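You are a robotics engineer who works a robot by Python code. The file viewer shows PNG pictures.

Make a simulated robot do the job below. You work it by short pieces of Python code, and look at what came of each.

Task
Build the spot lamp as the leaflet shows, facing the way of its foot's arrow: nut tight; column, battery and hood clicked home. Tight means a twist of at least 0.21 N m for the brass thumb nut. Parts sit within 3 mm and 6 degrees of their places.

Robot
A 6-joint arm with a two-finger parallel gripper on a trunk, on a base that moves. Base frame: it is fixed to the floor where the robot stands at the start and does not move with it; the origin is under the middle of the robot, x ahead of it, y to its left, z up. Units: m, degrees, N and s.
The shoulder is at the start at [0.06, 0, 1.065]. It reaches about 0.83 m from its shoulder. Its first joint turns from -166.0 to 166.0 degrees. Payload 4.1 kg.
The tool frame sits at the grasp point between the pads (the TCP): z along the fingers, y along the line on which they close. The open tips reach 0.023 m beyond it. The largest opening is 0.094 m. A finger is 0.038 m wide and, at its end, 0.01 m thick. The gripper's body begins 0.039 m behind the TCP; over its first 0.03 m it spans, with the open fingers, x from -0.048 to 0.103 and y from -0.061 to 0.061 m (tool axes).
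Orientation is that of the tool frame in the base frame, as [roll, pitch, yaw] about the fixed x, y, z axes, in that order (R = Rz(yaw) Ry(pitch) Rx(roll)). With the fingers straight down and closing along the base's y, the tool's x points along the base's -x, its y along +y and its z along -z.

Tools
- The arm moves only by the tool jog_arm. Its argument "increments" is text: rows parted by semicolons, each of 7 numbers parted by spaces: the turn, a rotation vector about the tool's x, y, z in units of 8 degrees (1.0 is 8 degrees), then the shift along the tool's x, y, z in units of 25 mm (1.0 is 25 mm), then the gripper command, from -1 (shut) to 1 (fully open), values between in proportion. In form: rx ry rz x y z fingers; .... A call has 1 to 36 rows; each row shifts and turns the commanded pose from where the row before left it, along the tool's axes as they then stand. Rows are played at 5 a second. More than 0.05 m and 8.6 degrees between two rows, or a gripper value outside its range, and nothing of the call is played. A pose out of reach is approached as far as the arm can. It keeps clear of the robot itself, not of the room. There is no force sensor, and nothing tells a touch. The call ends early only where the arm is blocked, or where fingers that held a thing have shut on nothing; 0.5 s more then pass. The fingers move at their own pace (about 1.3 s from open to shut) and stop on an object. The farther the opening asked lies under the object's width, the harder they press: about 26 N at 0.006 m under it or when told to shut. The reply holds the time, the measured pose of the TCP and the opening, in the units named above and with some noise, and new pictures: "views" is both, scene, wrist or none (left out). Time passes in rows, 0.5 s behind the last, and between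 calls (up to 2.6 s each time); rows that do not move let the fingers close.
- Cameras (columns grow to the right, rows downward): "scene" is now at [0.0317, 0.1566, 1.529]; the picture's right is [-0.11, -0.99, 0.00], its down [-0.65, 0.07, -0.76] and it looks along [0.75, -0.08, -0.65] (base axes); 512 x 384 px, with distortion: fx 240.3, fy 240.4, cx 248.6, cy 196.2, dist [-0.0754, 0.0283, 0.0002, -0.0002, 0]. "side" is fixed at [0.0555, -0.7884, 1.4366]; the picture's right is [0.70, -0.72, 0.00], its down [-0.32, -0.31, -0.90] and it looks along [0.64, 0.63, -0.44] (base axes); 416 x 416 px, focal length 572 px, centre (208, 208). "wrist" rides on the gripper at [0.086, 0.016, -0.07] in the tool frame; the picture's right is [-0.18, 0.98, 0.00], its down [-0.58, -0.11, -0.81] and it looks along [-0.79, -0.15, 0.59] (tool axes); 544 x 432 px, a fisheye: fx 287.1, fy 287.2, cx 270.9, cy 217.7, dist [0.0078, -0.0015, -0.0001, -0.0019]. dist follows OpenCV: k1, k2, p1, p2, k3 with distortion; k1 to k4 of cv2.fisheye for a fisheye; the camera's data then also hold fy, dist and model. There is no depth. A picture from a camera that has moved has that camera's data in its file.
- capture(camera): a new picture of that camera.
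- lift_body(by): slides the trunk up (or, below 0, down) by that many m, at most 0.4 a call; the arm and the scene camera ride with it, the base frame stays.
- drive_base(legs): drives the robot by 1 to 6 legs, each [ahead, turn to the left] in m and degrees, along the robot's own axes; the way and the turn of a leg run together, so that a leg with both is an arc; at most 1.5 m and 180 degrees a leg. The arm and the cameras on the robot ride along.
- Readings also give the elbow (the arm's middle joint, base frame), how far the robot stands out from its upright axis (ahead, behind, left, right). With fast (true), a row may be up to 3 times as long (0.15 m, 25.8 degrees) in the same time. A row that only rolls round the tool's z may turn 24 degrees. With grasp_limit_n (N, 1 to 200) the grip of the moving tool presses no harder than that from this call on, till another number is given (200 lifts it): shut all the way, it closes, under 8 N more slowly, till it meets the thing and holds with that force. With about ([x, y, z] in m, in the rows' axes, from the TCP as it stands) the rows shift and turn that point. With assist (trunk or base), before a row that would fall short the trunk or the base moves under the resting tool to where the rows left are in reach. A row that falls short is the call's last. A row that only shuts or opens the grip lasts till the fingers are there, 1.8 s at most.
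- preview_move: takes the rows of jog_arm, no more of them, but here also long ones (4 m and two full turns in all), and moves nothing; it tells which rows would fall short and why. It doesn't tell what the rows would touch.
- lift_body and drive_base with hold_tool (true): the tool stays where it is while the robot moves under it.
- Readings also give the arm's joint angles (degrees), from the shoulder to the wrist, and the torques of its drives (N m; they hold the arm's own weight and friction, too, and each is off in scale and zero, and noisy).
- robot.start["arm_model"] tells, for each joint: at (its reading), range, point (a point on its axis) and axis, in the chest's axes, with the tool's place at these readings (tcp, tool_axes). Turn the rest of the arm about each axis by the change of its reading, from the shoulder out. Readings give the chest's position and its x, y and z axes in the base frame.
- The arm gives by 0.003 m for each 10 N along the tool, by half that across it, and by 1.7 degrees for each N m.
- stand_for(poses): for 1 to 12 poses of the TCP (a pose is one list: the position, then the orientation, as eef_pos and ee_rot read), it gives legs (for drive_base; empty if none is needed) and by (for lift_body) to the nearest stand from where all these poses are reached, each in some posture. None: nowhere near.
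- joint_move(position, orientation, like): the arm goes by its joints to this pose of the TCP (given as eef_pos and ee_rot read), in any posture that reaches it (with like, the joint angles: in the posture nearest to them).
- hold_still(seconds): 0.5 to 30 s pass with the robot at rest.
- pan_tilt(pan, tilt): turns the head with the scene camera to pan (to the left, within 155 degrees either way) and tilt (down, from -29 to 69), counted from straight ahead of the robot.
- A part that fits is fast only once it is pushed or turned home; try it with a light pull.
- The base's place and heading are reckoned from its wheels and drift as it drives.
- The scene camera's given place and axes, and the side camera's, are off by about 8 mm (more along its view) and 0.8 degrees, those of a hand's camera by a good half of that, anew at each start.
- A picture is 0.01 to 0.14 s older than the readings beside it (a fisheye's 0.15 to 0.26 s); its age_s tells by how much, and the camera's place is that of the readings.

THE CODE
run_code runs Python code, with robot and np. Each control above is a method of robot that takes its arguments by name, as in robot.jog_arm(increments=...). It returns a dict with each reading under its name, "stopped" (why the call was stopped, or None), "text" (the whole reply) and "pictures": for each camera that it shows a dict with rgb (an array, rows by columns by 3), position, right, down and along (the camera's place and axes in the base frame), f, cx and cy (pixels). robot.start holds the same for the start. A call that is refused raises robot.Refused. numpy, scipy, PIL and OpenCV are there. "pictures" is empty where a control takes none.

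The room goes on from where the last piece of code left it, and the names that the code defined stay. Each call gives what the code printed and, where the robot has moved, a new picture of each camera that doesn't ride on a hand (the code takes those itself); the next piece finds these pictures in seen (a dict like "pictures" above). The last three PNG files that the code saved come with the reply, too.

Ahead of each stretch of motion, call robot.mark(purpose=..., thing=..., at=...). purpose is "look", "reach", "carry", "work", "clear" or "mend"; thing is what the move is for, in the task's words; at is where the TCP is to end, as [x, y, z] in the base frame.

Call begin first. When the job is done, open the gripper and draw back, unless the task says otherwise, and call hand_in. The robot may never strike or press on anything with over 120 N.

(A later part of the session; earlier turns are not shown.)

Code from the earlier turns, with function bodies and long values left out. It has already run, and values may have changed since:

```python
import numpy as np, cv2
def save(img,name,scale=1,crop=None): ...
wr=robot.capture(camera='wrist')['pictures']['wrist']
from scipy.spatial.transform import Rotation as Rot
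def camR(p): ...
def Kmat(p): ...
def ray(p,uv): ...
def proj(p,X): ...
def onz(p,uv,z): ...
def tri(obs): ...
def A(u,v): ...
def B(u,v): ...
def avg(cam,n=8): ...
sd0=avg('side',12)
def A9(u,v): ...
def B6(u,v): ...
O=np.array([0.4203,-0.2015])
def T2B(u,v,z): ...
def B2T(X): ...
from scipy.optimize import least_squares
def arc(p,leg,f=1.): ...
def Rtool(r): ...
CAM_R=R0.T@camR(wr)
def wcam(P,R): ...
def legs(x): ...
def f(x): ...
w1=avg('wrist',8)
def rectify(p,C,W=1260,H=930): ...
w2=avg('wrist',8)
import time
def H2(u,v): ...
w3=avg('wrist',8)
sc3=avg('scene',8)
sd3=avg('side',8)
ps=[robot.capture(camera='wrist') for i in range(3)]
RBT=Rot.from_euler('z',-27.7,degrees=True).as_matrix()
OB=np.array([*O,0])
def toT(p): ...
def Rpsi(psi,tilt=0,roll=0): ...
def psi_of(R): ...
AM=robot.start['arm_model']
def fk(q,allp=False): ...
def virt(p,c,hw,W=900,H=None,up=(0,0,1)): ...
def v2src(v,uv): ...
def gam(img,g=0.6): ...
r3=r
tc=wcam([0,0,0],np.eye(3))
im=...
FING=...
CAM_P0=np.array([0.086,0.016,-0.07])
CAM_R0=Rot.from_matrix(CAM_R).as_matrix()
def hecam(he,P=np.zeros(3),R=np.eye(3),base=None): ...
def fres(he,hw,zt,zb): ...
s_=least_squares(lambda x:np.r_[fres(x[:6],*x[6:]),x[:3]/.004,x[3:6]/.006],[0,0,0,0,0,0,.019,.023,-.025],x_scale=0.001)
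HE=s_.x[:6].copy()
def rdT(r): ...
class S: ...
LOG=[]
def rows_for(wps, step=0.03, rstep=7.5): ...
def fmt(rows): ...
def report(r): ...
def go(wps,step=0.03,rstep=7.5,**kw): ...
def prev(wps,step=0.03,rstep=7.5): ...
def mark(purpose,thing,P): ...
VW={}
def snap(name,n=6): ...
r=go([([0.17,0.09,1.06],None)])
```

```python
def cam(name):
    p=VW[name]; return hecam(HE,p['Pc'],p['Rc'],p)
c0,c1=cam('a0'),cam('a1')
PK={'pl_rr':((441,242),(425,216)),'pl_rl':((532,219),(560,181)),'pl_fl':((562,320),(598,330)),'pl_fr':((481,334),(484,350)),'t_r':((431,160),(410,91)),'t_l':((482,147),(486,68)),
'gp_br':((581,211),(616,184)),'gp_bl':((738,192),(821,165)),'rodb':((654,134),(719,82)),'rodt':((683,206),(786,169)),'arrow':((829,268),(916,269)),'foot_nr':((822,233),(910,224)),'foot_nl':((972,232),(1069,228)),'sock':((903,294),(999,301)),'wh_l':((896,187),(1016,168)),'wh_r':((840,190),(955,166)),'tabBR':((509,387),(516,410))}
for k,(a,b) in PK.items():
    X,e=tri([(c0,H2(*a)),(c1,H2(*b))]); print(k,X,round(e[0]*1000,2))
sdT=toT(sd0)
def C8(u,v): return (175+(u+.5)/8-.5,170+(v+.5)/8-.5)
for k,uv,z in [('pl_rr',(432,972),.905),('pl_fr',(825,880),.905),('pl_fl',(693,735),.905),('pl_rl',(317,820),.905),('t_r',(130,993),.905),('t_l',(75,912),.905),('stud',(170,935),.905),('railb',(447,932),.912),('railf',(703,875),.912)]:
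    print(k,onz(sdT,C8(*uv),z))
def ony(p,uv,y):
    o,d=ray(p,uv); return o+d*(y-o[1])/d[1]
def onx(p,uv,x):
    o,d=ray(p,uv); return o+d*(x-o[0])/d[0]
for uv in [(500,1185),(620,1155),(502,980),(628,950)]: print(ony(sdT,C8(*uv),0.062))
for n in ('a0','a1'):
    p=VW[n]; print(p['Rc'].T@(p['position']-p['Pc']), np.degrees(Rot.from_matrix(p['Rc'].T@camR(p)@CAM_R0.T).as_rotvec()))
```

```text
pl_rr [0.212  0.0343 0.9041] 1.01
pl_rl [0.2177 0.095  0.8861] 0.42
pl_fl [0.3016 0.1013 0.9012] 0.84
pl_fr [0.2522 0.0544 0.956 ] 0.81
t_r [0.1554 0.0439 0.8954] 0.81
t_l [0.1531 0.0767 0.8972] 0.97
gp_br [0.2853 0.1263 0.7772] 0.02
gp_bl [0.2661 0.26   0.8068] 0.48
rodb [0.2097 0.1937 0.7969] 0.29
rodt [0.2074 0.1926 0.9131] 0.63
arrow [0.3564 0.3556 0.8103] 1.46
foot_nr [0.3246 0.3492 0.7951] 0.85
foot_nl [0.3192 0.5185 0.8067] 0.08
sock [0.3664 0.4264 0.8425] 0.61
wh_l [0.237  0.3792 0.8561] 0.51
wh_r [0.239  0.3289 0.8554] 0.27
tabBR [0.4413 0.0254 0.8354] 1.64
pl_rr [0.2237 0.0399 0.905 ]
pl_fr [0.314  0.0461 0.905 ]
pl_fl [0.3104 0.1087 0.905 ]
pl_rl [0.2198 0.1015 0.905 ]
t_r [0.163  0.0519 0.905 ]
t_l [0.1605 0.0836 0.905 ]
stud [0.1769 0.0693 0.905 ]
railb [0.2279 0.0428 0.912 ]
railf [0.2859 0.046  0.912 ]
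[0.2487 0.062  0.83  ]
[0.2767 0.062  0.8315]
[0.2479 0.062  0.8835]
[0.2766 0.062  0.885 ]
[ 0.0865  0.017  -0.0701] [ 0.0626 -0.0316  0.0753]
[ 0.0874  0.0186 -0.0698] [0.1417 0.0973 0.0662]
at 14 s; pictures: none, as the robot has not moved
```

```python
PAR={}; PRI={}
def setp(name,val,sig=None,mu=None):
    PAR[name]=np.atleast_1d(np.array(val,float)).copy()
    if sig is not None: PRI[name]=(np.atleast_1d(np.array(val if mu is None else mu,float)).copy(),np.ones(len(PAR[name]))*np.array(sig,float))
setp('he',HE,[.004]*3+[.008]*3,np.zeros(6)); setp('fing',[.0183,.023,-.0275],[.0005,.0004,.01],[.019,.023,-.0275])
d2r=np.pi/180
def addview(n,sig=[.0007]*3+[.1*d2r]*3): setp('v_'+n,np.zeros(6),sig)
for n,p in (('w1',w1),('w2',w2)):
    q=toT(p); R=camR(q)@CAM_R0.T; R=Rot.from_matrix(R).as_matrix(); q.update(Rc=Rpsi(psi_of(R)[0]),Pc=q['position']-R@CAM_P0); q['Pc'][2]=1.1524; VW[n]=q
    addview(n,[.01,.01,.0007,.1*d2r,.1*d2r,1*d2r])
addview('a0');addview('a1')
VW['side']=sdT; setp('c_side',np.zeros(6),[.008]*3+[.8*d2r]*3); VW['side']['fixed']='side'
VW['scene']=toT(sc3); setp('c_scene',np.zeros(6),[.008]*3+[.8*d2r]*3); VW['scene']['fixed']='scene'
def rv2m(v): return cv2.Rodrigues(np.array(v,float))[0]
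def toolpose(n):
    p=VW[n]; d=PAR['v_'+p.get('at',n)]; return p['Pc']+d[:3],rv2m(d[3:])@p['Rc']
def cam(n):
    p=VW[n]; q=dict(p)
    if 'fixed' in p:
        b=VW[p['fixed']]; d=PAR['c_'+p['fixed']]; M=rv2m(d[3:])@camR(b); pos=b['position']+d[:3]
    else:
        P,R=toolpose(n); he=PAR['he']; M=R@rv2m(he[3:])@CAM_R0; pos=P+R@(CAM_P0+he[:3])
    q.update(position=pos,right=M[:,0],down=M[:,1],along=M[:,2]); return q
OBS={}
def ob(pt,view,uv,sig=0.6): OBS.setdefault(pt,{})[view]=(np.array(uv,float),sig)
for k,(a,b) in PK.items():
    if k in('tabBR',): continue
    ob(k,'a0',H2(*a)); ob(k,'a1',H2(*b))
def Fa(u,v): return (259-((u+.5)/5-.5),199-((v+.5)/5-.5))
def Fb(u,v): return (399-((u+.5)/5-.5),229-((v+.5)/5-.5))
def Fc(u,v): return (229-((u+.5)/5-.5),199-((v+.5)/5-.5))
for k,uv in {'pl_rr':Fa(1018,626),'pl_rl':Fa(820,611),'pl_fl':Fa(803,355),'pl_fr':Fa(980,379),'t_r':Fa(984,838),'t_l':Fa(878,836),'gp_br':Fa(627,590),'gp_bl':Fa(243,503),'rodb':Fa(401,714),'rodt':Fa(510,541),'arrow':Fb(752,384),'foot_nr':Fb(742,458),'foot_nl':Fb(333,338),'sock':Fb(577,249),'wh_l':Fb(558,536),'wh_r':Fb(717,582),'h1':Fa(222,916),'h3':Fa(467,970),'disc':Fb(196,296)}.items(): ob(k,'w2',uv)
for k,uv in {'gp_br':Fc(953,855),'gp_bl':Fc(653,692),'rodb':Fc(741,935),'rodt':Fc(955,799),'arrow':Fc(526,371),'foot_nr':Fc(497,447),'wh_l':Fc(357,498),'wh_r':Fc(499,580)}.items(): ob(k,'w1',uv)
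for k,uv in {'h1':(694,37),'h3':(593,48),'disc':(1017,228)}.items(): ob(k,'a0',H2(*uv))
for k,uv in {'pl_rr':C8(432,972),'pl_fr':C8(825,880),'pl_fl':C8(693,735),'pl_rl':C8(317,820),'t_r':C8(130,993),'t_l':C8(75,912),'gp_bl':C8(312,748),'rodt':C8(150,528),'arrow':C8(505,522),'foot_nr':C8(405,557),'foot_nl':C8(213,305),'sock':C8(476,317),'wh_l':C8(72,402),'wh_r':C8(130,483),'disc':C8(149,236),'h1':B(328,611),'h3':B(364,692)}.items(): ob(k,'side',uv)
def initpts():
    for k,o in OBS.items():
        if 'p_'+k not in PAR and len(o)>1: setp('p_'+k,tri([(cam(n),uv) for n,(uv,s) in o.items()])[0])
FOBS=[((sx,sy,t),.0941,uv) for (sx,sy,t),uv in FING]
def res_fing():
    c=hecam(PAR['he']); hw,zt,zb=PAR['fing']
    X=np.array([[sx*hw,sy*g/2,zt if t else zb] for (sx,sy,t),g,uv in FOBS]); e=(proj(c,X)-np.array([o[2] for o in FOBS]))/0.4
    e[4,1]*=.15
    return e.ravel()
def res_pts(C):
    out=[]
    for n,c in C.items():
        ks=[k for k in OBS if n in OBS[k] and 'p_'+k in PAR]
        if ks: out.append(((proj(c,[PAR['p_'+k] for k in ks])-[OBS[k][n][0] for k in ks])/np.array([OBS[k][n][1] for k in ks])[:,None]).ravel())
    return np.concatenate(out) if out else np.zeros(0)
def solve(names,fun,nfev=25):
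    sz=[len(PAR[n]) for n in names]; ix=np.r_[0,np.cumsum(sz)]
    def put(x):
        for i,n in enumerate(names): PAR[n]=x[ix[i]:ix[i+1]].copy()
    def F(x):
        put(x); e=fun(); e=e/(1+(e/2)**2)**.25
        return np.concatenate([e]+[(PAR[n]-PRI[n][0])/PRI[n][1] for n in names if n in PRI])
    s=least_squares(F,np.concatenate([PAR[n] for n in names]),x_scale=0.001,max_nfev=nfev,ftol=1e-5); put(s.x)
    sg=np.sqrt(np.diag(np.linalg.pinv(s.jac.T@s.jac)))
    return {n:sg[ix[i]:ix[i+1]] for i,n in enumerate(names)},s
initpts()
sg,s_=solve(list(PAR),lambda:np.r_[res_fing(),res_pts({n:cam(n) for n in VW})])
print('rms',np.sqrt(np.mean(s_.fun**2)))
for n in PAR: print(n,(PAR[n]*1000).round(1),(sg[n]*1000).round(1))
```

```text
rms 0.6190165669179933
he [ -2.1   0.5   2.5 -13.5  -5.6  -5.5] [0.3 0.3 0.6 1.8 3.5 2.6]
fing [ 18.2  23.  -27.5] [0.2 0.4 0.5]
v_w1 [  0.6  -7.1   0.1  -0.2   0.1 -10.3] [1.7 2.6 0.7 1.7 1.7 5.3]
v_w2 [-0.8 -4.5  0.2 -0.2 -0.3 -4.4] [1.1 1.6 0.6 1.6 1.6 2.8]
v_a0 [ 0.2 -0.5  0.2 -0.8 -1.  -0.4] [0.6 0.6 0.6 1.5 1.5 1.5]
v_a1 [-0.2  0.6 -0.4  0.3  0.9  0.3] [0.6 0.6 0.6 1.5 1.6 1.5]
c_side [-2.9 -0.7 -5.4 -1.7  3.8  3.6] [4.1 6.4 4.9 4.2 6.6 4.1]
c_scene [-0. -0. -0.  0. -0. -0.] [ 8.  8.  8. 14. 14. 14.]
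p_pl_rr [213.8  33.1 901.8] [1.6 1.1 2.4]
p_pl_rl [209.9  95.8 900.4] [1.7 0.9 2.5]
p_pl_fl [299.7 100.9 902.6] [2.2 1.  2.4]
p_pl_fr [302.5  37.7 902.8] [2.2 1.2 2.4]
p_t_r [153.4  45.3 901.4] [1.3 1.  2.5]
p_t_l [151.4  77.  901.5] [1.3 0.9 2.5]
p_gp_br [263.9 124.7 813.3] [2.7 1.1 3.8]
p_gp_bl [261.1 255.3 815.5] [2.2 1.4 3.2]
p_rodb [203.  189.8 813.3] [1.9 1.1 3.5]
p_rodt [201.7 189.4 923.1] [1.6 1.  2.3]
p_arrow [350.5 349.9 816.7] [3.  2.1 3.4]
p_foot_nr [318.8 342.8 806.4] [2.9 2.  3.6]
p_foot_nl [314.6 509.6 813.3] [3.4 4.  4.2]
p_sock [369.8 428.1 839.7] [3.5 3.  3.6]
p_wh_l [233.5 373.2 861.8] [2.1 2.1 3. ]
p_wh_r [235.  323.4 861.8] [2.  1.8 2.9]
p_h1 [126.6 224.  816.1] [1.5 1.2 3.4]
p_h3 [127.3 154.  816.2] [1.5 1.  3.2]
p_disc [315.9 580.  805.8] [3.9 5.2 5. ]
at 14 s; pictures: none, as the robot has not moved
```

```python
mark('reach','column',[0.2515,0.0666,0.903])
r=go([([0.235,0.071,0.99],Rpsi(3.1),0.085),([0.2515,0.0666,0.955],None,None,0.02)])
snap('a2'); addview('a2')
save(VW['a2']['rgb'],'a.png',2)
```

```text
t 15.5 cmd [0.2515 0.0666 0.955 ] [3.1 0.  0. ] | read-cmd mm [-0.7  1.2  0.5] [ 3.  -0.1  0. ] gap 0.0851 stopped None
   q [37.3, 47.2, 0.0, 86.8, 0.1, 45.9, -40.7] tau [-0.39, -21.41, 1.04, -5.65, 0.03, -0.03, 0.0] trunk 0.006
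at 15 s; pictures: scene, side, a.png
```

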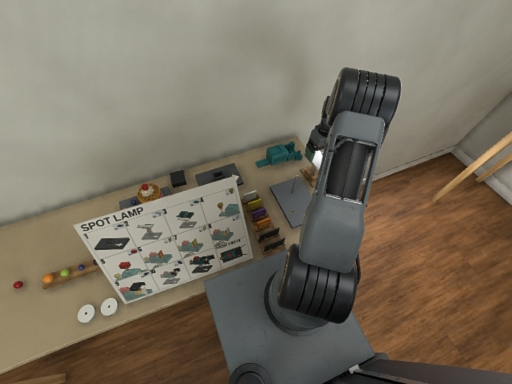

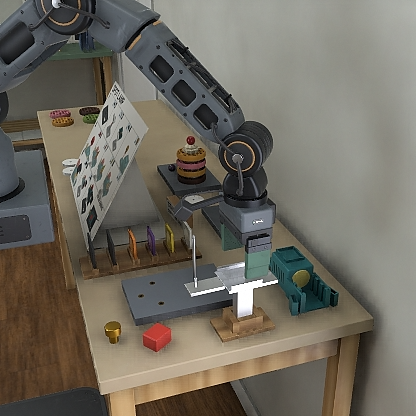

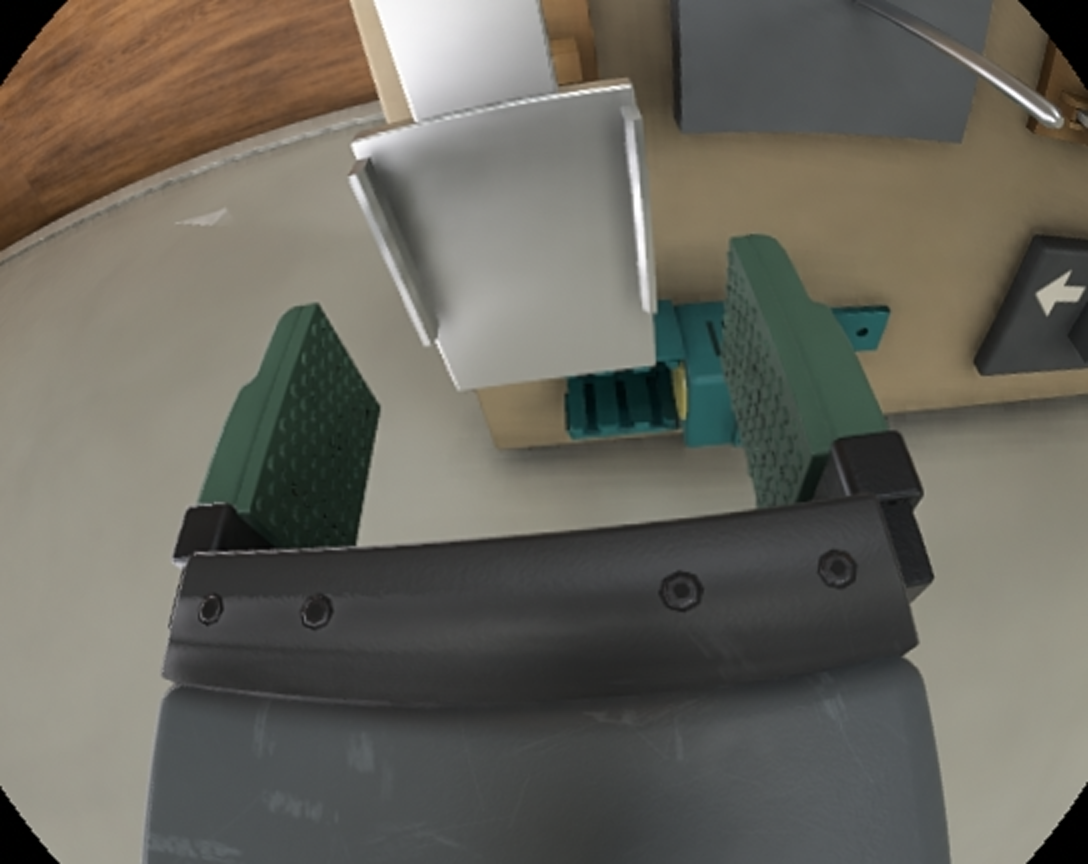

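```python
def box(x0,x1,y0,y1,z0,z1,R=None,t=None,occ=True,edges='all'):
    return dict(lo=np.array([min(x0,x1),min(y0,y1),z0]),hi=np.array([max(x0,x1),max(y0,y1),z1]),R=R,t=t,occ=occ,edges=edges)
UE=np.array([[(0,0,1),(1,0,1)],[(1,0,1),(1,1,1)],[(1,1,1),(0,1,1)],[(0,1,1),(0,0,1)],[(0,0,0),(0,0,1)],[(1,0,0),(1,0,1)],[(1,1,0),(1,1,1)],[(0,1,0),(0,1,1)],[(0,0,0),(1,0,0)],[(1,0,0),(1,1,0)],[(1,1,0),(0,1,0)],[(0,1,0),(0,0,0)]],float)
ESEL={'all':list(range(12)),'top':[0,1,2,3],'nobot':list(range(8)),'vert':[4,5,6,7],'none':[]}
def edges_of(bs):
    out=[]
    for b in bs:
        if isinstance(b,np.ndarray): out.append(b); continue
        e=b['lo']+UE[ESEL[b['edges']] if isinstance(b['edges'],str) else b['edges']]*(b['hi']-b['lo'])
        if b['R'] is not None: e=e@b['R'].T+b['t']
        out.append(e)
    return np.concatenate(out)
def poly(P): P=np.array(P,float); return np.stack([P,np.roll(P,-1,0)],1)
def circ(x,y,z,r,n=12): a=np.arange(n)*2*np.pi/n; r=r*(1+(np.pi/n)**2/3); return poly(np.stack([x+r*np.cos(a),y+r*np.sin(a),z+0*a],1))
SH={};SN={}
def shape(name,fn,**kw):
    SH[name]=fn; SN[name]=list(kw); setp('s_'+name,[v[0]/1000 for v in kw.values()],[v[1]/1000 for v in kw.values()])
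class D:
    def __init__(s,name): s.__dict__.update(zip(SN[name],PAR['s_'+name]))
def col(d): return [box(d.xr,d.xf,-d.w,d.w,-d.t,0),box(d.r0,d.r1,d.ri,d.w,0,d.rh,edges='nobot'),box(d.r0,d.r1,-d.ri,-d.w,0,d.rh,edges='nobot'),box(d.xt,d.xr,-d.tw,d.tw,-d.t,0,edges=[0,2,3,4,7,8,10,11]),box(-d.px,d.px,-d.py,d.py,-d.L,-d.t,edges=[4,5,6,7,8,9,10,11]),box(d.xs-.0025,d.xs+.0025,-.0025,.0025,0,d.sh,edges='none')]
shape('col',col,xr=(-40,3),xf=(50,3),w=(31.5,1),t=(5,1),r0=(-35,3),r1=(23,3),ri=(28.5,1),rh=(7,2),xt=(-100,3),tw=(16,1),px=(14,1),py=(10,1),L=(92,5),xs=(-85,3),sh=(16,3))
def foot(d): return [box(d.x0,d.x1,-d.w,d.w,-d.h,0),box(-d.ox,d.ox,-d.oy,d.oy,0,d.sh),box(-d.ix,d.ix,-d.iy,d.iy,0,d.sh,occ=False,edges='top'),
   poly([(d.a0,d.ay-d.aw,0),(d.a1,d.ay-d.aw,0),(d.a1,d.ay-d.ah,0),(d.a2,d.ay,0),(d.a1,d.ay+d.ah,0),(d.a1,d.ay+d.aw,0),(d.a0,d.ay+d.aw,0)])]
shape('foot',foot,x0=(-83,4),x1=(85,4),w=(55,3),h=(12,3),ox=(19,2),oy=(15,2),sh=(24,4),ix=(15,2),iy=(11,2),a0=(34,4),a1=(56,4),a2=(78,4),ay=(-22,4),aw=(6,2),ah=(15,3))
shape('gp',lambda d:[box(-d.L,0,-d.w,d.w,-d.h,0)],L=(190,8),w=(65,2),h=(12,2))
shape('holder',lambda d:[box(-.045,.045,-.032,.032,0,.006,edges='none'),box(-.028,.028,-.022,.022,0,d.h,edges='none')],h=(24,.1))
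shape('slide',lambda d:[box(-d.w,d.w,-d.t,d.t,-d.h,0)],w=(25,1),t=(2.5,1),h=(52,3))
shape('rslide',lambda d:[box(-D('slide').w,D('slide').w,-D('slide').t,D('slide').t,-.038,0,edges='nobot')],z=(0,1))
def body(d):
    B_=[box(-d.hx,d.hx,-d.hw,d.hw,0,d.hh),box(d.xt,-d.hx,-d.tw,d.tw,0,d.tt),circ(d.xs,0,d.tt,d.sr,8),box(d.hx,d.xf,-d.wo,d.wo,0,d.ft,edges=[1,9]),
        box(d.bx-d.bl,d.bx+d.bl,-d.bw,d.bw,d.hh,d.hh+d.bh),box(d.bx-d.bl+d.bt,d.bx+d.bl-d.bt,-d.bw+d.bt,d.bw-d.bt,d.hh,d.hh+d.bh,occ=False,edges='top')]
    for s in (1,-1):
        B_.append(box(d.hx,d.xf,s*d.wi,s*d.wo,0,d.wh,edges=[2,6,10] if s>0 else [0,5,8]))
        B_.append(box(-d.dl,d.dl,-d.dw,d.dw,0,d.dh,R=rv2m([0,0,s*d.da*1000*d2r]),t=np.array([d.dx,s*d.dy,0])))
    return B_
shape('body',body,hx=(35,3),hw=(28,2),hh=(48,4),xt=(-90,5),tw=(15,2),tt=(4,1),xs=(-77,4),sr=(3.5,1),xf=(90,5),wo=(29,2),wi=(26,2),ft=(4,1),wh=(36,4),bx=(0,3),bl=(22,2),bw=(18,2),bh=(5,2),bt=(2.5,1),dl=(11,2),dw=(5,1.5),dh=(24,4),da=(15,5),dx=(78,4),dy=(37,3))
INST={}
def inst(name,sh,pose,tool=False,sig=[.02,.02,.02,.05*d2r,.05*d2r,5*d2r]):
    INST[name]=(sh,tool); setp('i_'+name,[*pose[:3],0,0,pose[3]*d2r],sig)
def ipose(name,view=None):
    p=PAR['i_'+name]; R=rv2m([0,0,p[5]])@rv2m([p[3],p[4],0]); t=p[:3]
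    if INST[name][1]:
        P,Rt=toolpose(view); F=Rt@np.diag([-1.,1,-1]); return F@R,P+F@t
    return R,t
inst('col0','col',[.2515,.0666,.902,3.1]); inst('foot','foot',[.370,.428,.816,-88.5]); inst('gp','gp',[.2625,.19,.815,1.2]); inst('holder','holder',[.2515,.0666,.803,3.1],sig=1e-4)
inst('body0','body',[.39,.158,.803,-88]); inst('white0','rslide',[.2342,.3483,.862,91.5]); inst('yellow0','rslide',[.1942,.347,.862,91.5]); inst('purple0','rslide',[.1542,.346,.862,91.5]); inst('orange0','rslide',[.1142,.345,.862,91.5])
def grip_boxes(g):
    return [box(-.02,.02,s*(g/2-.0005),s*(g/2+.016),-.06,.0245) for s in (1,-1)]+[box(-.027,.0275,-.056,.056,-.2,-.037)]
def occluders(n):
    p=VW[n]; out=[]
    for k in p['inst']:
        R,t=ipose(k,n)
        for b in SH[INST[k][0]](D(INST[k][0])):
            if isinstance(b,dict) and b['occ']: out.append((b['lo'],b['hi'],R if b['R'] is None else R@b['R'],t if b['R'] is None else t+R@b['t']))
    if 'Pc' in p:
        P,R=toolpose(n)
        for b in grip_boxes(p.get('gap',.094)): out.append((b['lo'],b['hi'],R,P))
    return out
def visible(X,o,occ,eps=.0003):
    ok=np.ones(len(X),bool)
    for lo,hi,R,t in occ:
        a=(X-t)@R; dd=(o-t)@R-a; dd=np.where(abs(dd)<1e-9,1e-9,dd)
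        t0=(lo+eps-a)/dd; t1=(hi-eps-a)/dd
        tn=np.minimum(t0,t1).max(1); tf=np.maximum(t0,t1).min(1)
        ok&=~((tn<tf)&(tf>0)&(tn<1))
    return ok
def wedges(k,n,cache=None):
    sh=INST[k][0]
    if cache is None: cache={}
    if sh not in cache: cache[sh]=edges_of(SH[sh](D(sh)))
    R,t=ipose(k,n); return cache[sh]@R.T+t
from scipy.ndimage import map_coordinates
ME={}
def measure(n,rng=2.5,only=None,sp=3.,thr=5):
    p=VW[n]; c=cam(n); occ=occluders(n); img=255*(p['rgb']/255.)**0.8; Hh,Ww=img.shape[:2]; out={}; allS=[]
    for k in p['inst']:
        E=wedges(k,n)
        if len(E)==0: continue
        L=np.linalg.norm(proj(c,E[:,0])-proj(c,E[:,1]),axis=1); ei=[];fr=[]
        for i,l in enumerate(L):
            m=int(min(max(l/sp,1 if l>1.5 else 0),14)); ei+=[i]*m; mg=min(.4,1.5/max(l,1e-3)); fr+=list(mg+(1-2*mg)*(np.arange(m)+.5)/max(m,1))
        if not ei: continue
        ei=np.array(ei);fr=np.array(fr); X=E[ei,0]+fr[:,None]*(E[ei,1]-E[ei,0]); uv=proj(c,X)
        tg=proj(c,X+.01*(E[ei,1]-E[ei,0]))-uv; tg/=np.linalg.norm(tg,axis=1)[:,None]+1e-12; nr=np.stack([-tg[:,1],tg[:,0]],1)
        ok=visible(X,c['position'],occ)&(uv[:,0]>4)&(uv[:,0]<Ww-5)&(uv[:,1]>4)&(uv[:,1]<Hh-5)
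        if 'fixed' not in p: ok&=np.hypot(uv[:,0]-271,uv[:,1]-218)<315
        if ok.sum()==0 or (only and k not in only): continue
        ei,fr,uv,nr=ei[ok],fr[ok],uv[ok],nr[ok]
        s=np.arange(-rng-.5,rng+.51,.25); tg=np.stack([nr[:,1],-nr[:,0]],1)
        prof=0
        for a in (-.8,0,.8):
            Q=uv[:,None]+a*tg[:,None]+s[None,:,None]*nr[:,None]
            prof=prof+np.stack([map_coordinates(img[...,ch],[Q[...,1],Q[...,0]],order=3,prefilter=False,mode='nearest') for ch in range(3)],-1)/3
        g=np.linalg.norm(prof[:,4:]-prof[:,:-4],axis=2)/np.sqrt(3); sg_=s[2:-2]
        pk=np.zeros_like(g); pk[:,1:-1]=np.where((g[:,1:-1]>=g[:,2:])&(g[:,1:-1]>g[:,:-2]),g[:,1:-1],0)
        j=(pk*np.exp(-.5*(sg_/(rng*.7))**2)).argmax(1); I=np.arange(len(j)); good=pk[I,j]>thr; j=np.clip(j,1,len(sg_)-2)
        den=g[I,j-1]-2*g[I,j]+g[I,j+1]; off=sg_[j]+.25*np.clip(.5*(g[I,j-1]-g[I,j+1])/np.where(abs(den)<1e-9,-1e-9,den),-1,1)
        w=np.clip(pk[I,j]/15,.4,1)/0.6
        out[k]=(ei[good],fr[good],(uv+off[:,None]*nr)[good],nr[good],w[good])
    ME[n]=out
def res_edges(C):
    out=[];cache={}
    for n,c in C.items():
        Xs=[];M=[m for m in ME.get(n,{}).items() if len(m[1][0])]
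        if not M: continue
        for k,(ei,fr,uv,nr,w) in M:
            E=wedges(k,n,cache); Xs.append(E[ei,0]+fr[:,None]*(E[ei,1]-E[ei,0]))
        cat=lambda i:np.concatenate([m[1][i] for m in M])
        out.append(((proj(c,np.concatenate(Xs))-cat(2))*cat(3)).sum(1)*cat(4))
    return np.concatenate(out) if out else np.zeros(0)
_proj=proj
def proj(p,X):
    if p.get('model') is None:
        c=(np.atleast_2d(np.array(X,float))-p['position'])@camR(p); return np.stack([p['cx']+p['f']*c[:,0]/c[:,2],p['cy']+p['f']*c[:,1]/c[:,2]],1)
    return _proj(p,X)
def fit(views,names,rngs=(3,2,1.5),only=None,pts=True):
    def fun():
        C={n:cam(n) for n in views}
        return np.r_[res_fing() if 'he' in names else [],res_pts(C) if pts else [],res_edges(C)]
    for rg in rngs:
        for n in views: measure(n,rg,only)
        sg,s=solve(names,fun,6)
    print('n',len(s.fun),'rms',round(np.sqrt(np.mean(s.fun**2)),2)); return sg
def show(names,sg=None):
    for n in names:
        v=PAR[n]
        if n.startswith('s_'): print(n,' '.join('%s=%.1f'%(k,x*1000) for k,x in zip(SN[n[2:]],v)))
        elif len(v)==6: print(n,(v[:3]*1000).round(1),(v[3:]/d2r).round(2),'' if sg is None or n not in sg else '+-'+str((sg[n][:3]*1000).round(1)))
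        else: print(n,(v*1000).round(1))
VV={}
def over(n,c,hw,W=600,H=None,draw=True,g=0.7,up=(0,0,1),extra=None):
    cm=cam(n); v=virt(cm,c,hw,W,H,up); img=np.ascontiguousarray(gam(v['rgb'],g)); VV[n]=v
    if draw:
        occ=occluders(n)
        for k in VW[n]['inst']:
            for e in wedges(k,n):
                m=max(2,int(np.linalg.norm(e[1]-e[0])/(hw/W*14))); X=e[0]+np.linspace(0,1,m)[:,None]*(e[1]-e[0])
                X=X[visible(X,cm['position'],occ)&((X-v['position'])@v['along']>.01)]
                if len(X):
                    for u in proj(v,X):
                        if abs(u).max()<5000: cv2.circle(img,(int(round(u[0])),int(round(u[1]))),1,(255,0,255),-1)
    if extra is not None:
        for u in proj(v,extra): cv2.drawMarker(img,(int(round(u[0])),int(round(u[1]))),(255,0,0),cv2.MARKER_CROSS,9,1)
    return img
ALL=['col0','foot','gp','holder','body0','white0','yellow0','purple0','orange0']
for n in ('w1','w2','a0','a1','a2','side','scene'): VW[n]['inst']=list(ALL)
VW['a2']['gap']=.085
for k,uv in {'pl_rr':(352,151),'pl_rl':(633,89),'pl_fl':(655,364),'pl_fr':(459,391),'rodt':(1051,116),'arrow':(1035,294),'gp_br':(684,131),'gp_bl':(961,142)}.items(): ob(k,'a2',H2(*uv),1)
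V1=['w1','w2','a0','a1','a2','side']
sg,s_=solve([n for n in PAR if n[:2] in('p_','v_','c_','he','fi')],lambda:np.r_[res_fing(),res_pts({n:cam(n) for n in V1})])
save(np.vstack([np.hstack([over(n,[.39,.16,.82],.11,600,450) for n in pr]) for pr in (('w1','w2'),('a0','side'))]),'a.png')
save(np.vstack([np.hstack([over(n,[.37,.428,.82],.11,600,450) for n in pr]) for pr in (('a1','w2'),)]+[np.hstack([over(n,[.235,.066,.89],.1,600,450) for n in ('w2','side')])]),'b.png')
```

```text
at 15 s; pictures: a.png, b.png
```

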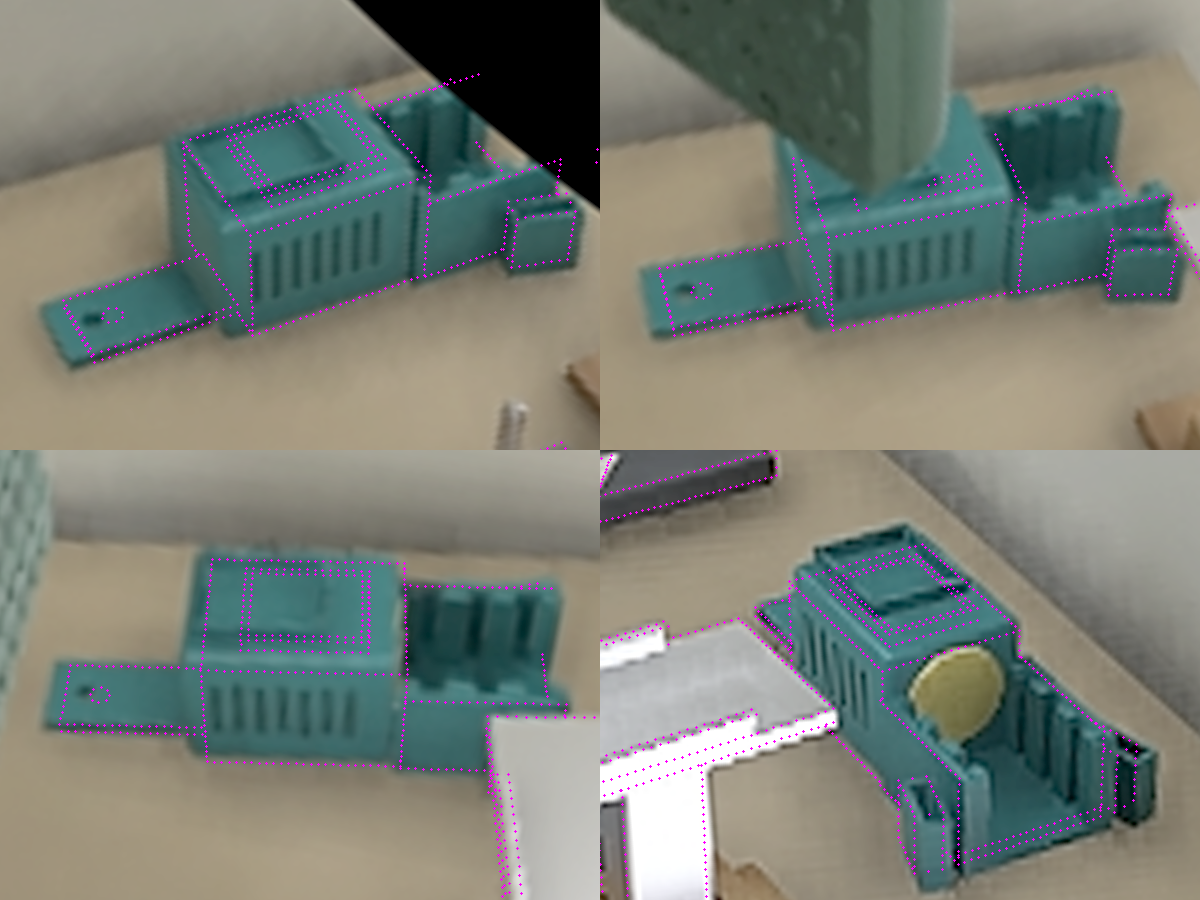

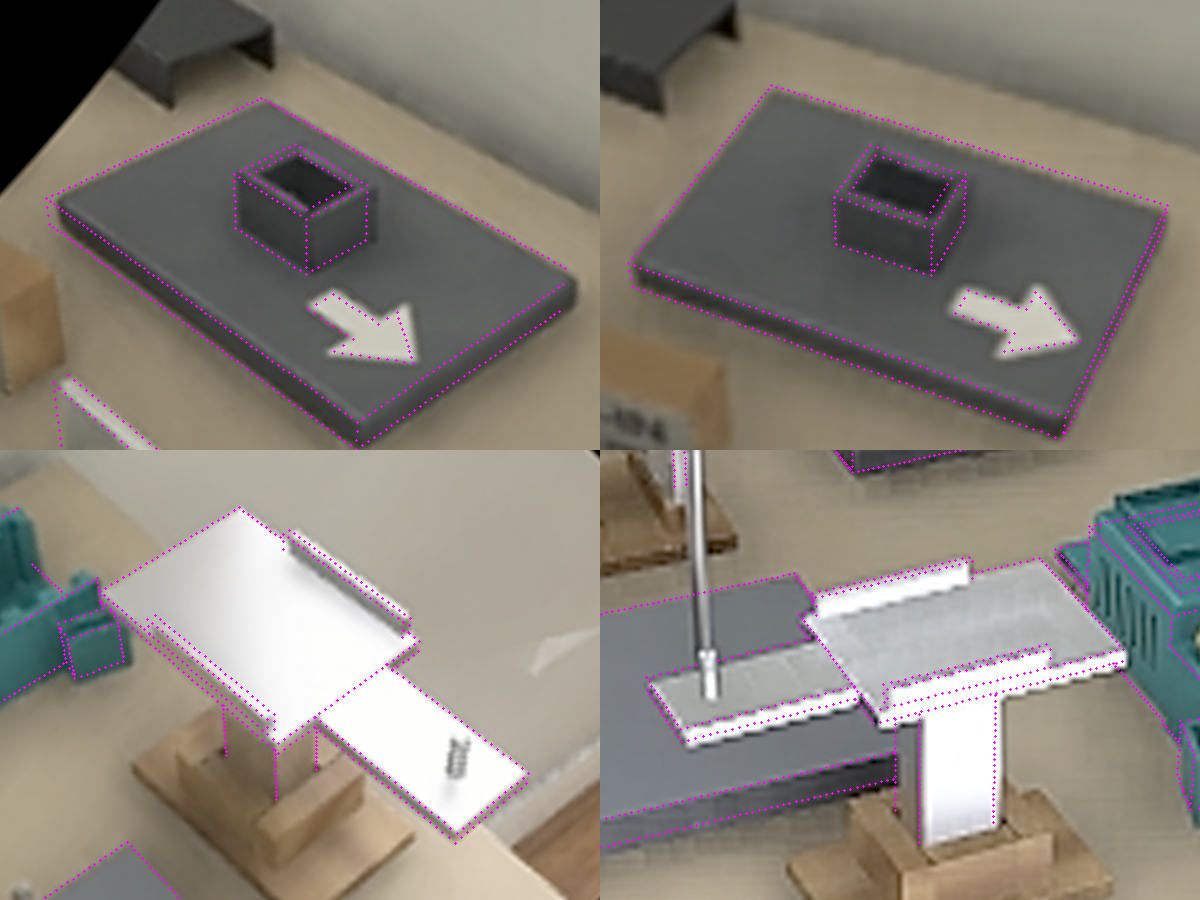

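```python
def sets(name,**kw):
    for k,v in kw.items():
        i=SN[name].index(k)
        if isinstance(v,tuple): PRI['s_'+name][1][i]=v[1]/1000; v=v[0]
        PAR['s_'+name][i]=v/1000; PRI['s_'+name][0][i]=v/1000
sets('body',hx=37,hh=50,xt=-93,xs=-77,xf=100,bx=-6,bl=23,bw=20,dx=87,dy=39)
inst('body0','body',[.391,.165,.803,-88])
for k in ('foot_nr','foot_nl','gp_br','gp_bl','pl_rr','pl_rl','pl_fl','pl_fr','t_r','t_l','wh_l','wh_r','sock','arrow'): OBS.pop(k); PAR.pop('p_'+k)
t0=time.time()
names=[n for n in PAR if n not in('c_scene','s_holder','i_holder','s_rslide')]
sg=fit(V1,names,(3,2.5,2,1.5))
print(time.time()-t0)
show([n for n in names if n[:2]!='p_'],sg)
save(np.vstack([np.hstack([over(n,[.39,.16,.82],.11,600,450) for n in pr]) for pr in (('a1','w2'),('a2','side'))]),'a.png')
save(np.vstack([np.hstack([over(n,[.245,.066,.89],.075,600,450) for n in pr]) for pr in (('a1','a2'),('w2','side'))]),'b.png')
```

```text
n 3459 rms 0.56
9.470955848693848
he [-2.6  1.   2.2] [-0.64 -0.07 -0.13] +-[0.2 0.2 0.5]
fing [ 18.1  22.9 -27.6]
v_w1 [ 0.7 -6.2 -0.5] [ 0.    0.05 -0.6 ] +-[1.  1.2 0.6]
v_w2 [-0.2 -3.9  0.6] [-0.01  0.01 -0.33] +-[0.7 0.8 0.5]
v_a0 [ 0.6 -0.6  0.6] [-0.08 -0.08 -0.05] +-[0.5 0.5 0.5]
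v_a1 [-0.4  0.1 -0.6] [-0.    0.08  0.05] +-[0.4 0.4 0.4]
c_side [  2.8  -4.5 -10.2] [0.21 0.69 0.21] +-[2.3 2.8 2.1]
v_a2 [-0.2  0.6  0.1] [-0.05 -0.01 -0.03] +-[0.5 0.5 0.5]
s_col xr=-40.6 xf=49.5 w=31.5 t=0.2 r0=-34.6 r1=21.8 ri=30.6 rh=6.2 xt=-100.6 tw=15.9 px=14.4 py=9.5 L=92.0 xs=-85.0 sh=16.0
s_foot x0=-84.5 x1=84.4 w=53.9 h=12.5 ox=16.0 oy=10.7 sh=25.4 ix=15.3 iy=9.9 a0=29.3 a1=51.6 a2=75.5 ay=-19.9 aw=6.5 ah=20.1
s_gp L=190.0 w=65.3 h=15.5
s_slide w=24.8 t=2.4 h=52.0
s_body hx=37.6 hw=26.4 hh=50.7 xt=-93.8 tw=18.0 tt=1.5 xs=-79.8 sr=3.0 xf=98.9 wo=30.1 wi=26.0 ft=0.6 wh=38.4 bx=-12.0 bl=23.2 bw=19.2 bh=8.4 bt=0.6 dl=13.4 dw=4.5 dh=27.9 da=12.8 dx=86.7 dy=38.7
i_col0 [252.5  65.3 900.7] [-0.01 -0.01  3.49] +-[0.8 0.5 1. ]
i_foot [369.7 424.9 813.7] [  0.    -0.01 -89.38] +-[1.4 1.2 1.3]
i_gp [262.4 188.7 814.2] [-0.    0.    0.47] +-[0.9 0.6 1.2]
i_body0 [392.3 161.8 798.3] [  0.     0.04 -89.53] +-[1.2 0.7 1.3]
i_white0 [234.2 348.  859.6] [-0.    0.   90.75] +-[1.  0.9 1.2]
i_yellow0 [194.1 347.3 859.8] [-0.    0.   90.67] +-[1.  0.9 1.2]
i_purple0 [154.  346.6 859.8] [-0.    0.   90.59] +-[0.9 0.9 1.2]
i_orange0 [113.8 346.  859.8] [-0.   -0.   90.82] +-[0.9 1.  1.4]
at 15 s; pictures: a.png, b.png
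```

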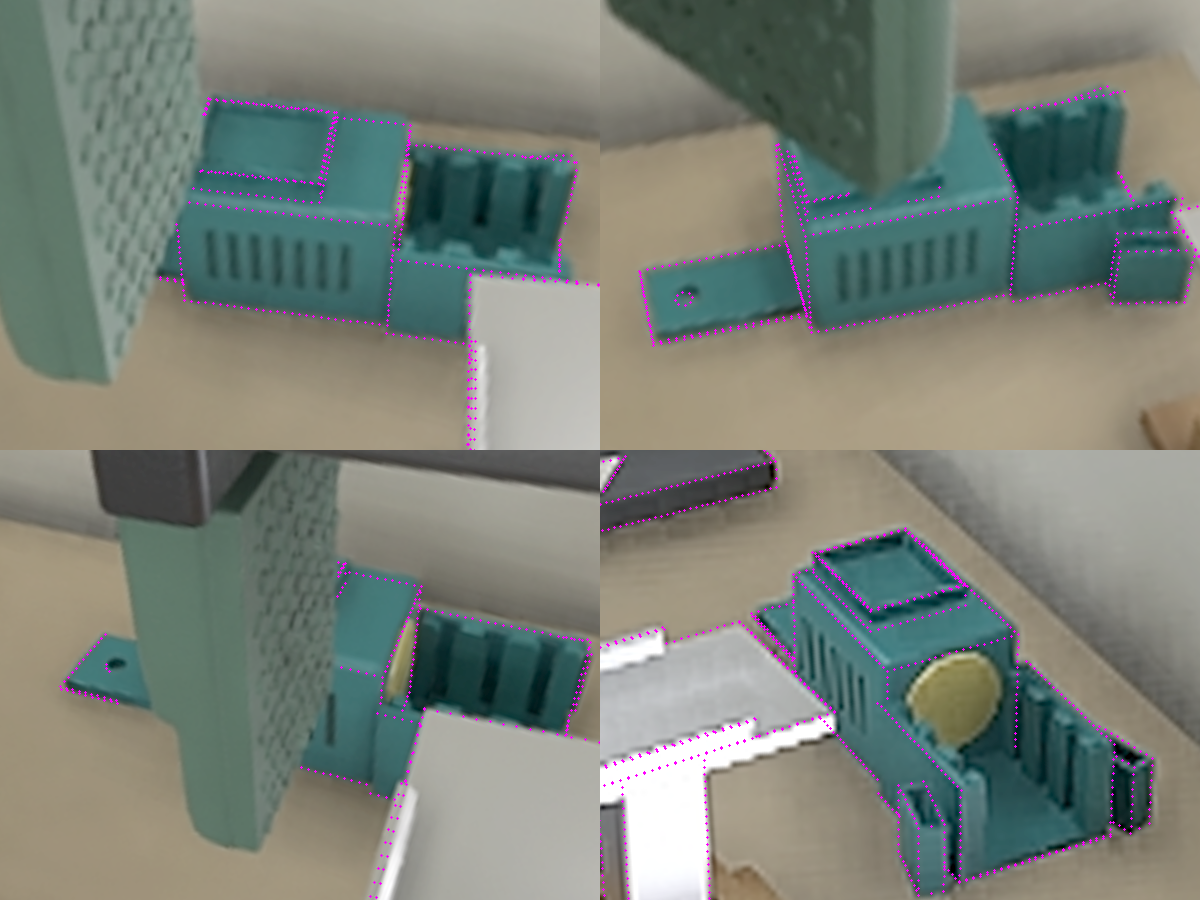

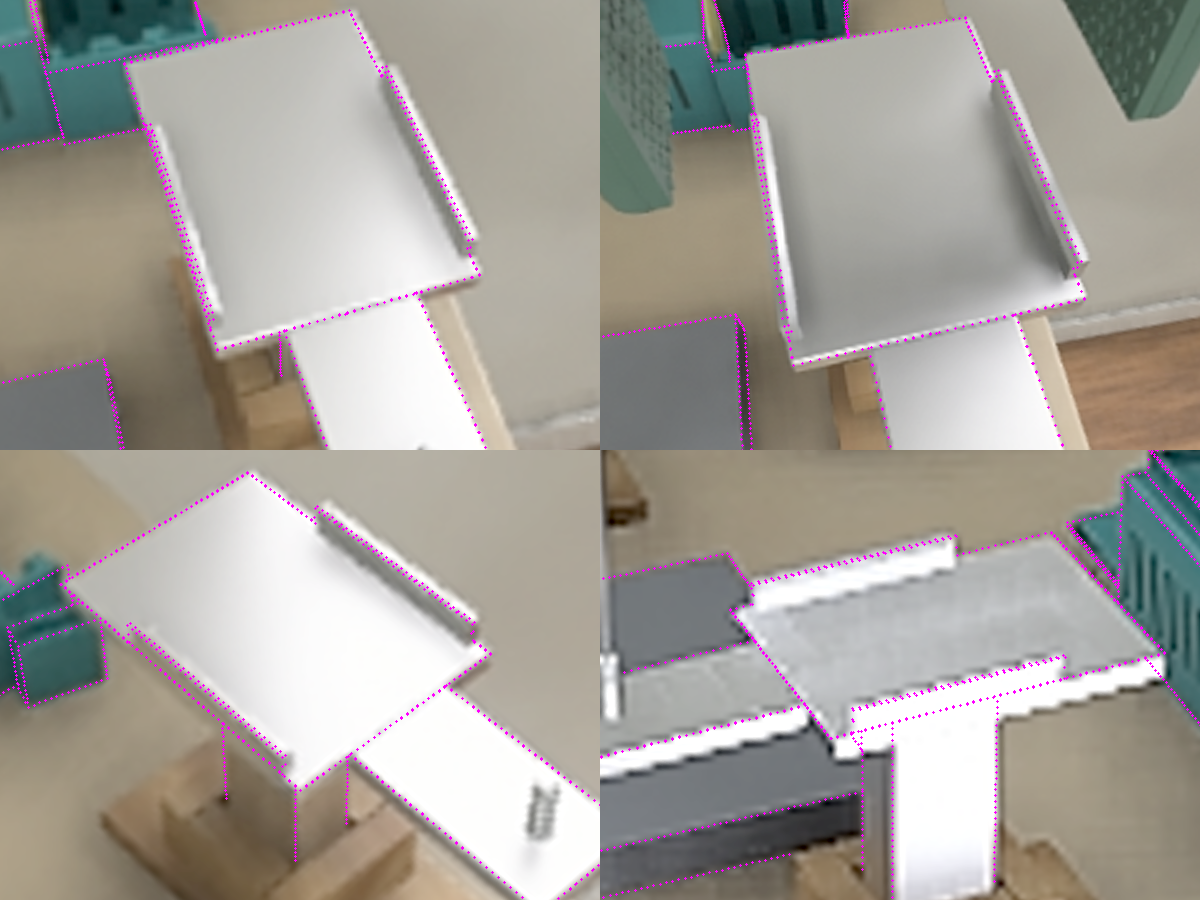

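```python
from scipy.spatial import cKDTree
def measure(n,rng=2.5,only=None,sp=3.,thr=5,minsep=2.2):
    p=VW[n]; c=cam(n); occ=occluders(n); img=255*(p['rgb']/255.)**0.9; Hh,Ww=img.shape[:2]; out={}
    DS=[];SM={}; eid=0
    for k in p['inst']:
        E=wedges(k,n)
        if len(E)==0: continue
        L=np.linalg.norm(proj(c,E[:,0])-proj(c,E[:,1]),axis=1)
        for dense in (1,0):
            ei=[];fr=[]
            for i,l in enumerate(L):
                m=int(min(l*1.2+1,400)) if dense else int(min(max(l/sp,1 if l>1.5 else 0),14)); ei+=[i]*m; mg=0 if dense else min(.4,1.5/max(l,1e-3)); fr+=list(mg+(1-2*mg)*(np.arange(m)+.5)/max(m,1))
            if not ei: continue
            ei=np.array(ei);fr=np.array(fr); X=E[ei,0]+fr[:,None]*(E[ei,1]-E[ei,0]); uv=proj(c,X)
            tg=proj(c,X+.01*(E[ei,1]-E[ei,0]))-uv; tg/=np.linalg.norm(tg,axis=1)[:,None]+1e-12; nr=np.stack([-tg[:,1],tg[:,0]],1)
            ok=visible(X,c['position'],occ)&(uv[:,0]>4)&(uv[:,0]<Ww-5)&(uv[:,1]>4)&(uv[:,1]<Hh-5)
            if 'fixed' not in p: ok&=np.hypot(uv[:,0]-271,uv[:,1]-218)<315
            if dense: DS.append((uv[ok],nr[ok],ei[ok]+eid))
            elif ok.sum() and not (only and k not in only): SM[k]=(ei[ok],fr[ok],uv[ok],nr[ok],eid)
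        eid+=len(E)
    duv,dnr,did=[np.concatenate([d[i] for d in DS]) for i in range(3)]; tree=cKDTree(duv)
    for k,(ei,fr,uv,nr,e0) in SM.items():
        tg=np.stack([nr[:,1],-nr[:,0]],1); lo=np.full(len(ei),-99.); hi=-lo
        for i,nb in enumerate(tree.query_ball_point(uv,2*rng+2)):
            nb=np.array(nb,int); dv=duv[nb]-uv[i]; dn=dv@nr[i]
            m=(did[nb]!=ei[i]+e0)&(abs(dv@tg[i])<1)&(abs(dnr[nb]@nr[i])>.8)&(abs(dn)>.35)
            if (m&(dn>0)).any(): hi[i]=dn[m&(dn>0)].min()
            if (m&(dn<0)).any(): lo[i]=dn[m&(dn<0)].max()
        s=np.arange(-rng-.5,rng+.51,.25); prof=0
        for a in (-.8,0,.8):
            Q=uv[:,None]+a*tg[:,None]+s[None,:,None]*nr[:,None]
            prof=prof+np.stack([map_coordinates(img[...,ch],[Q[...,1],Q[...,0]],order=3,prefilter=False,mode='nearest') for ch in range(3)],-1)/3
        g=np.linalg.norm(prof[:,4:]-prof[:,:-4],axis=2)/np.sqrt(3); sg_=s[2:-2]
        pk=np.zeros_like(g); pk[:,1:-1]=np.where((g[:,1:-1]>=g[:,2:])&(g[:,1:-1]>g[:,:-2]),g[:,1:-1],0)
        pk*=(sg_[None]>lo[:,None]*.45)&(sg_[None]<hi[:,None]*.45)
        j=(pk*np.exp(-.5*(sg_/(rng*.7))**2)).argmax(1); I=np.arange(len(j)); good=(pk[I,j]>thr)&(hi>minsep)&(lo<-minsep); j=np.clip(j,1,len(sg_)-2)
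        den=g[I,j-1]-2*g[I,j]+g[I,j+1]; off=sg_[j]+.25*np.clip(.5*(g[I,j-1]-g[I,j+1])/np.where(abs(den)<1e-9,-1e-9,den),-1,1)
        w=np.clip(pk[I,j]/15,.4,1)/0.5
        out[k]=(ei[good],fr[good],(uv+off[:,None]*nr)[good],nr[good],w[good])
    ME[n]=out
def solve(names,fun,nfev=25):
    sz=[len(PAR[n]) for n in names]; ix=np.r_[0,np.cumsum(sz)]
    def put(x):
        for i,n in enumerate(names): PAR[n]=x[ix[i]:ix[i+1]].copy()
    def F(x):
        put(x); e=fun(); e=np.sign(e)*1.5*np.sqrt(np.log1p((e/1.5)**2))
        return np.concatenate([e]+[(PAR[n]-PRI[n][0])/PRI[n][1] for n in names if n in PRI])
    s=least_squares(F,np.concatenate([PAR[n] for n in names]),x_scale=0.001,max_nfev=nfev,ftol=1e-5); put(s.x)
    sg=np.sqrt(np.diag(np.linalg.pinv(s.jac.T@s.jac)))
    return {n:sg[ix[i]:ix[i+1]] for i,n in enumerate(names)},s
sets('col',t=(5,.1),ri=(28.5,.2),rh=(6.5,.5)); sets('foot',ox=(18.5,.5),oy=(13.5,.5),ix=(15.3,.5),iy=(10.3,.5),h=(14,.5)); sets('body',tt=(4,.1),ft=(4,.1),bt=(2.5,.1),bh=(6,.5),tw=(16,.3),hh=49,wh=37); PAR['i_body0'][2]=.7995
sg=fit(V1,names,(2,1.5,1.5))
show([n for n in names if n[:2]!='p_'],sg)
```

```text
n 2293 rms 0.48
he [-2.4  0.9  2.4] [-0.66 -0.2  -0.16] +-[0.3 0.3 0.5]
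fing [ 18.1  23.  -27.5]
v_w1 [ 0.3 -6.9 -0.2] [-0.02  0.02 -0.52] +-[1.  1.2 0.6]
v_w2 [-0.5 -4.   0.4] [-0.04 -0.03 -0.32] +-[0.7 0.9 0.5]
v_a0 [ 0.4 -0.6  0.6] [-0.04 -0.04 -0.05] +-[0.5 0.5 0.5]
v_a1 [-0.6  0.1 -0.2] [-0.    0.14  0.01] +-[0.4 0.4 0.4]
c_side [-1.4 -4.4 -6.3] [0.05 0.51 0.1 ] +-[2.5 2.6 2. ]
v_a2 [ 0.2  0.5 -0.5] [ 0.05 -0.11  0.03] +-[0.5 0.5 0.5]
s_col xr=-40.4 xf=49.6 w=31.7 t=5.0 r0=-34.0 r1=21.7 ri=27.9 rh=5.6 xt=-99.2 tw=16.1 px=14.4 py=9.5 L=92.0 xs=-85.0 sh=16.0
s_foot x0=-83.6 x1=84.9 w=54.1 h=13.1 ox=19.8 oy=14.6 sh=23.0 ix=15.4 iy=10.3 a0=30.3 a1=52.7 a2=76.4 ay=-20.4 aw=6.5 ah=20.2
s_gp L=190.0 w=65.2 h=15.6
s_slide w=24.8 t=2.4 h=52.0
s_body hx=37.6 hw=26.3 hh=51.2 xt=-92.8 tw=16.2 tt=4.1 xs=-77.9 sr=3.4 xf=97.8 wo=30.0 wi=26.0 ft=4.0 wh=38.7 bx=-12.3 bl=23.6 bw=21.4 bh=6.0 bt=2.5 dl=12.0 dw=5.2 dh=29.0 da=14.0 dx=88.1 dy=38.7
i_col0 [252.5  65.6 900.8] [-0.01  0.01  3.42] +-[0.8 0.5 0.9]
i_foot [370.6 426.2 814.2] [  0.    -0.01 -89.34] +-[1.4 1.2 1.2]
i_gp [262.7 188.7 814.6] [-0.01 -0.    0.4 ] +-[0.9 0.6 1.2]
i_body0 [393.  162.3 798.2] [  0.     0.02 -89.27] +-[1.1 0.8 1.2]
i_white0 [234.2 347.9 860.4] [-0.    0.   90.88] +-[1.1 0.9 1.2]
i_yellow0 [194.2 347.3 860.4] [-0.    0.   90.69] +-[1.  0.9 1.2]
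i_purple0 [154.1 346.6 860.2] [-0.    0.   90.64] +-[1.  0.9 1.2]
i_orange0 [113.8 346.  860.6] [-0.   -0.   90.87] +-[0.9 0.9 1.3]
at 15 s; pictures: none, as the robot has not moved
```

```python
def shot(n,insts,side=False,nn=5):
    p=snap(n,nn); addview(n); p['inst']=list(insts); p['gap']=S.r['finger_gap']
    if side:
        q=dict(VW['side']); q['rgb']=avg('side',8)['rgb']; q.update(Pc=p['Pc'],Rc=p['Rc'],at=n,inst=list(insts),gap=p['gap']); VW[n+'s']=q
    return p
mark('reach','column',[0.2523,0.0651,0.902])
r=go([([0.2523,0.0651,0.902],Rpsi(3.4),0.08,0.018),(None,None,0.0)])
shot('a3',ALL,True)
save(np.hstack([over('a3',[.25,.066,.90],.07,600,500),over('a3s',[.245,.066,.89],.08,600,500)]),'a.png')
```

```text
t 17.5 cmd [0.2523 0.0651 0.902 ] [3.4 0.  0. ] | read-cmd mm [ 1.1  1.1 -0.4] [ 3.5  0.1 -0.1] gap 0.0638 stopped None
   q [37.4, 54.3, 0.0, 84.2, 0.1, 41.7, -41.4] tau [-0.58, -22.01, 0.94, -5.54, 0.0, 0.02, 0.03] trunk 0.006
at 18 s; pictures: scene, side, a.png
```

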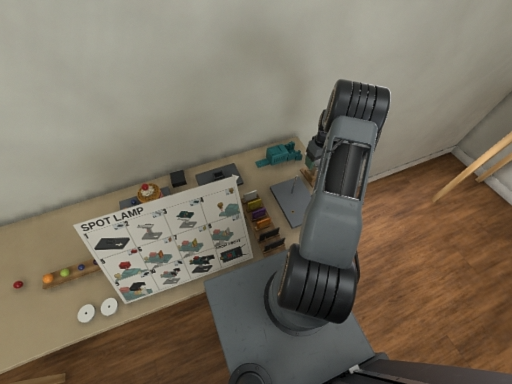

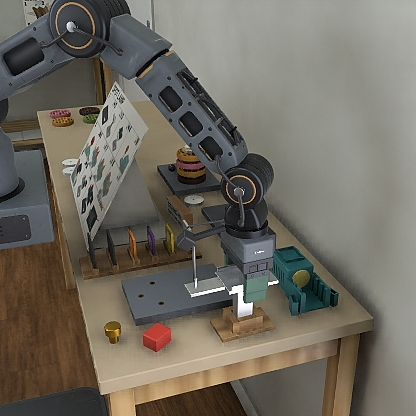

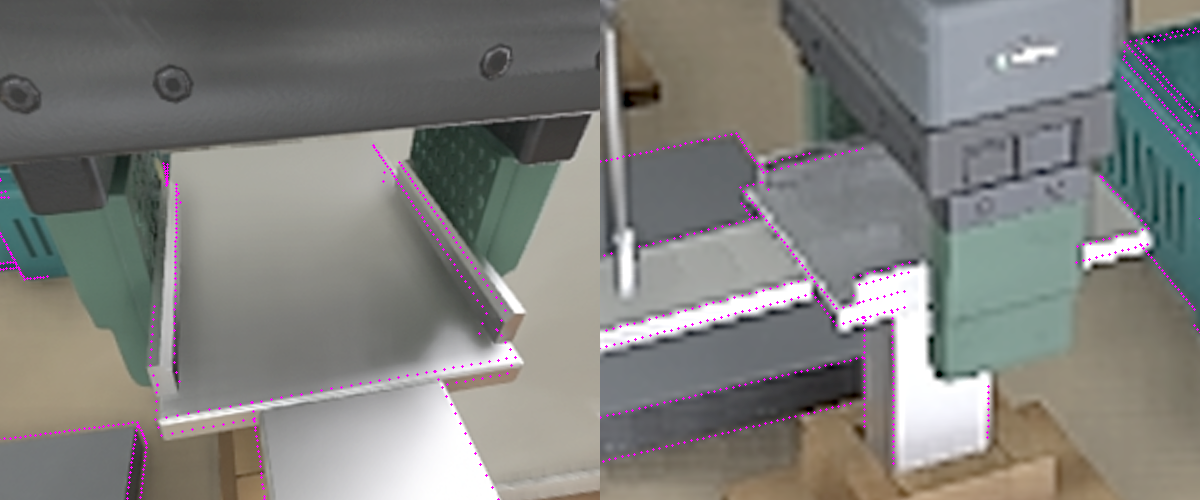

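```python
mark('carry','column',[0.3706,0.4262,0.908])
def inhand(new,old,view,sig=[.002,.002,.002,1*d2r,1*d2r,2*d2r]):
    R,t=ipose(old,view); P,Rt=toolpose(view); F=Rt@np.diag([-1.,1,-1]); Rr=F.T@R
    yaw=np.arctan2(Rr[1,0],Rr[0,0]); e=Rot.from_matrix(rv2m([0,0,-yaw])@Rr).as_rotvec()
    INST[new]=(INST[old][0],True); setp('i_'+new,[*(F.T@(t-P)),e[0],e[1],yaw],sig)
inhand('colH','col0','a3')
ALL=[k if k!='col0' else 'colH' for k in ALL]
VW['a3']['inst']=list(ALL); VW['a3s']['inst']=list(ALL)
r=go([([0.2523,0.0651,0.915],None,None,0.013),([0.2523,0.0651,0.95],None,None,0.02),([0.262,0.095,0.985],Rpsi(-6)),([0.285,0.18,0.995],Rpsi(-30))])
shot('b1',ALL,True)
save(VW['b1']['rgb'],'a.png',2)
save(over('b1s',S.P-[0,0,.04],.1,600,600),'b.png')
```

```text
t 19.8 cmd [0.285 0.18  0.995] [-30.   0.   0.] | read-cmd mm [2.  0.7 2.1] [-30.2  -0.2   0. ] gap 0.0638 stopped None
   q [24.4, 38.3, 0.0, 94.6, -0.1, 47.0, 5.4] tau [-0.59, -21.21, 0.92, -6.14, 0.09, 0.12, 0.0] trunk 0.006
at 20 s; pictures: scene, side, a.png, b.png
```

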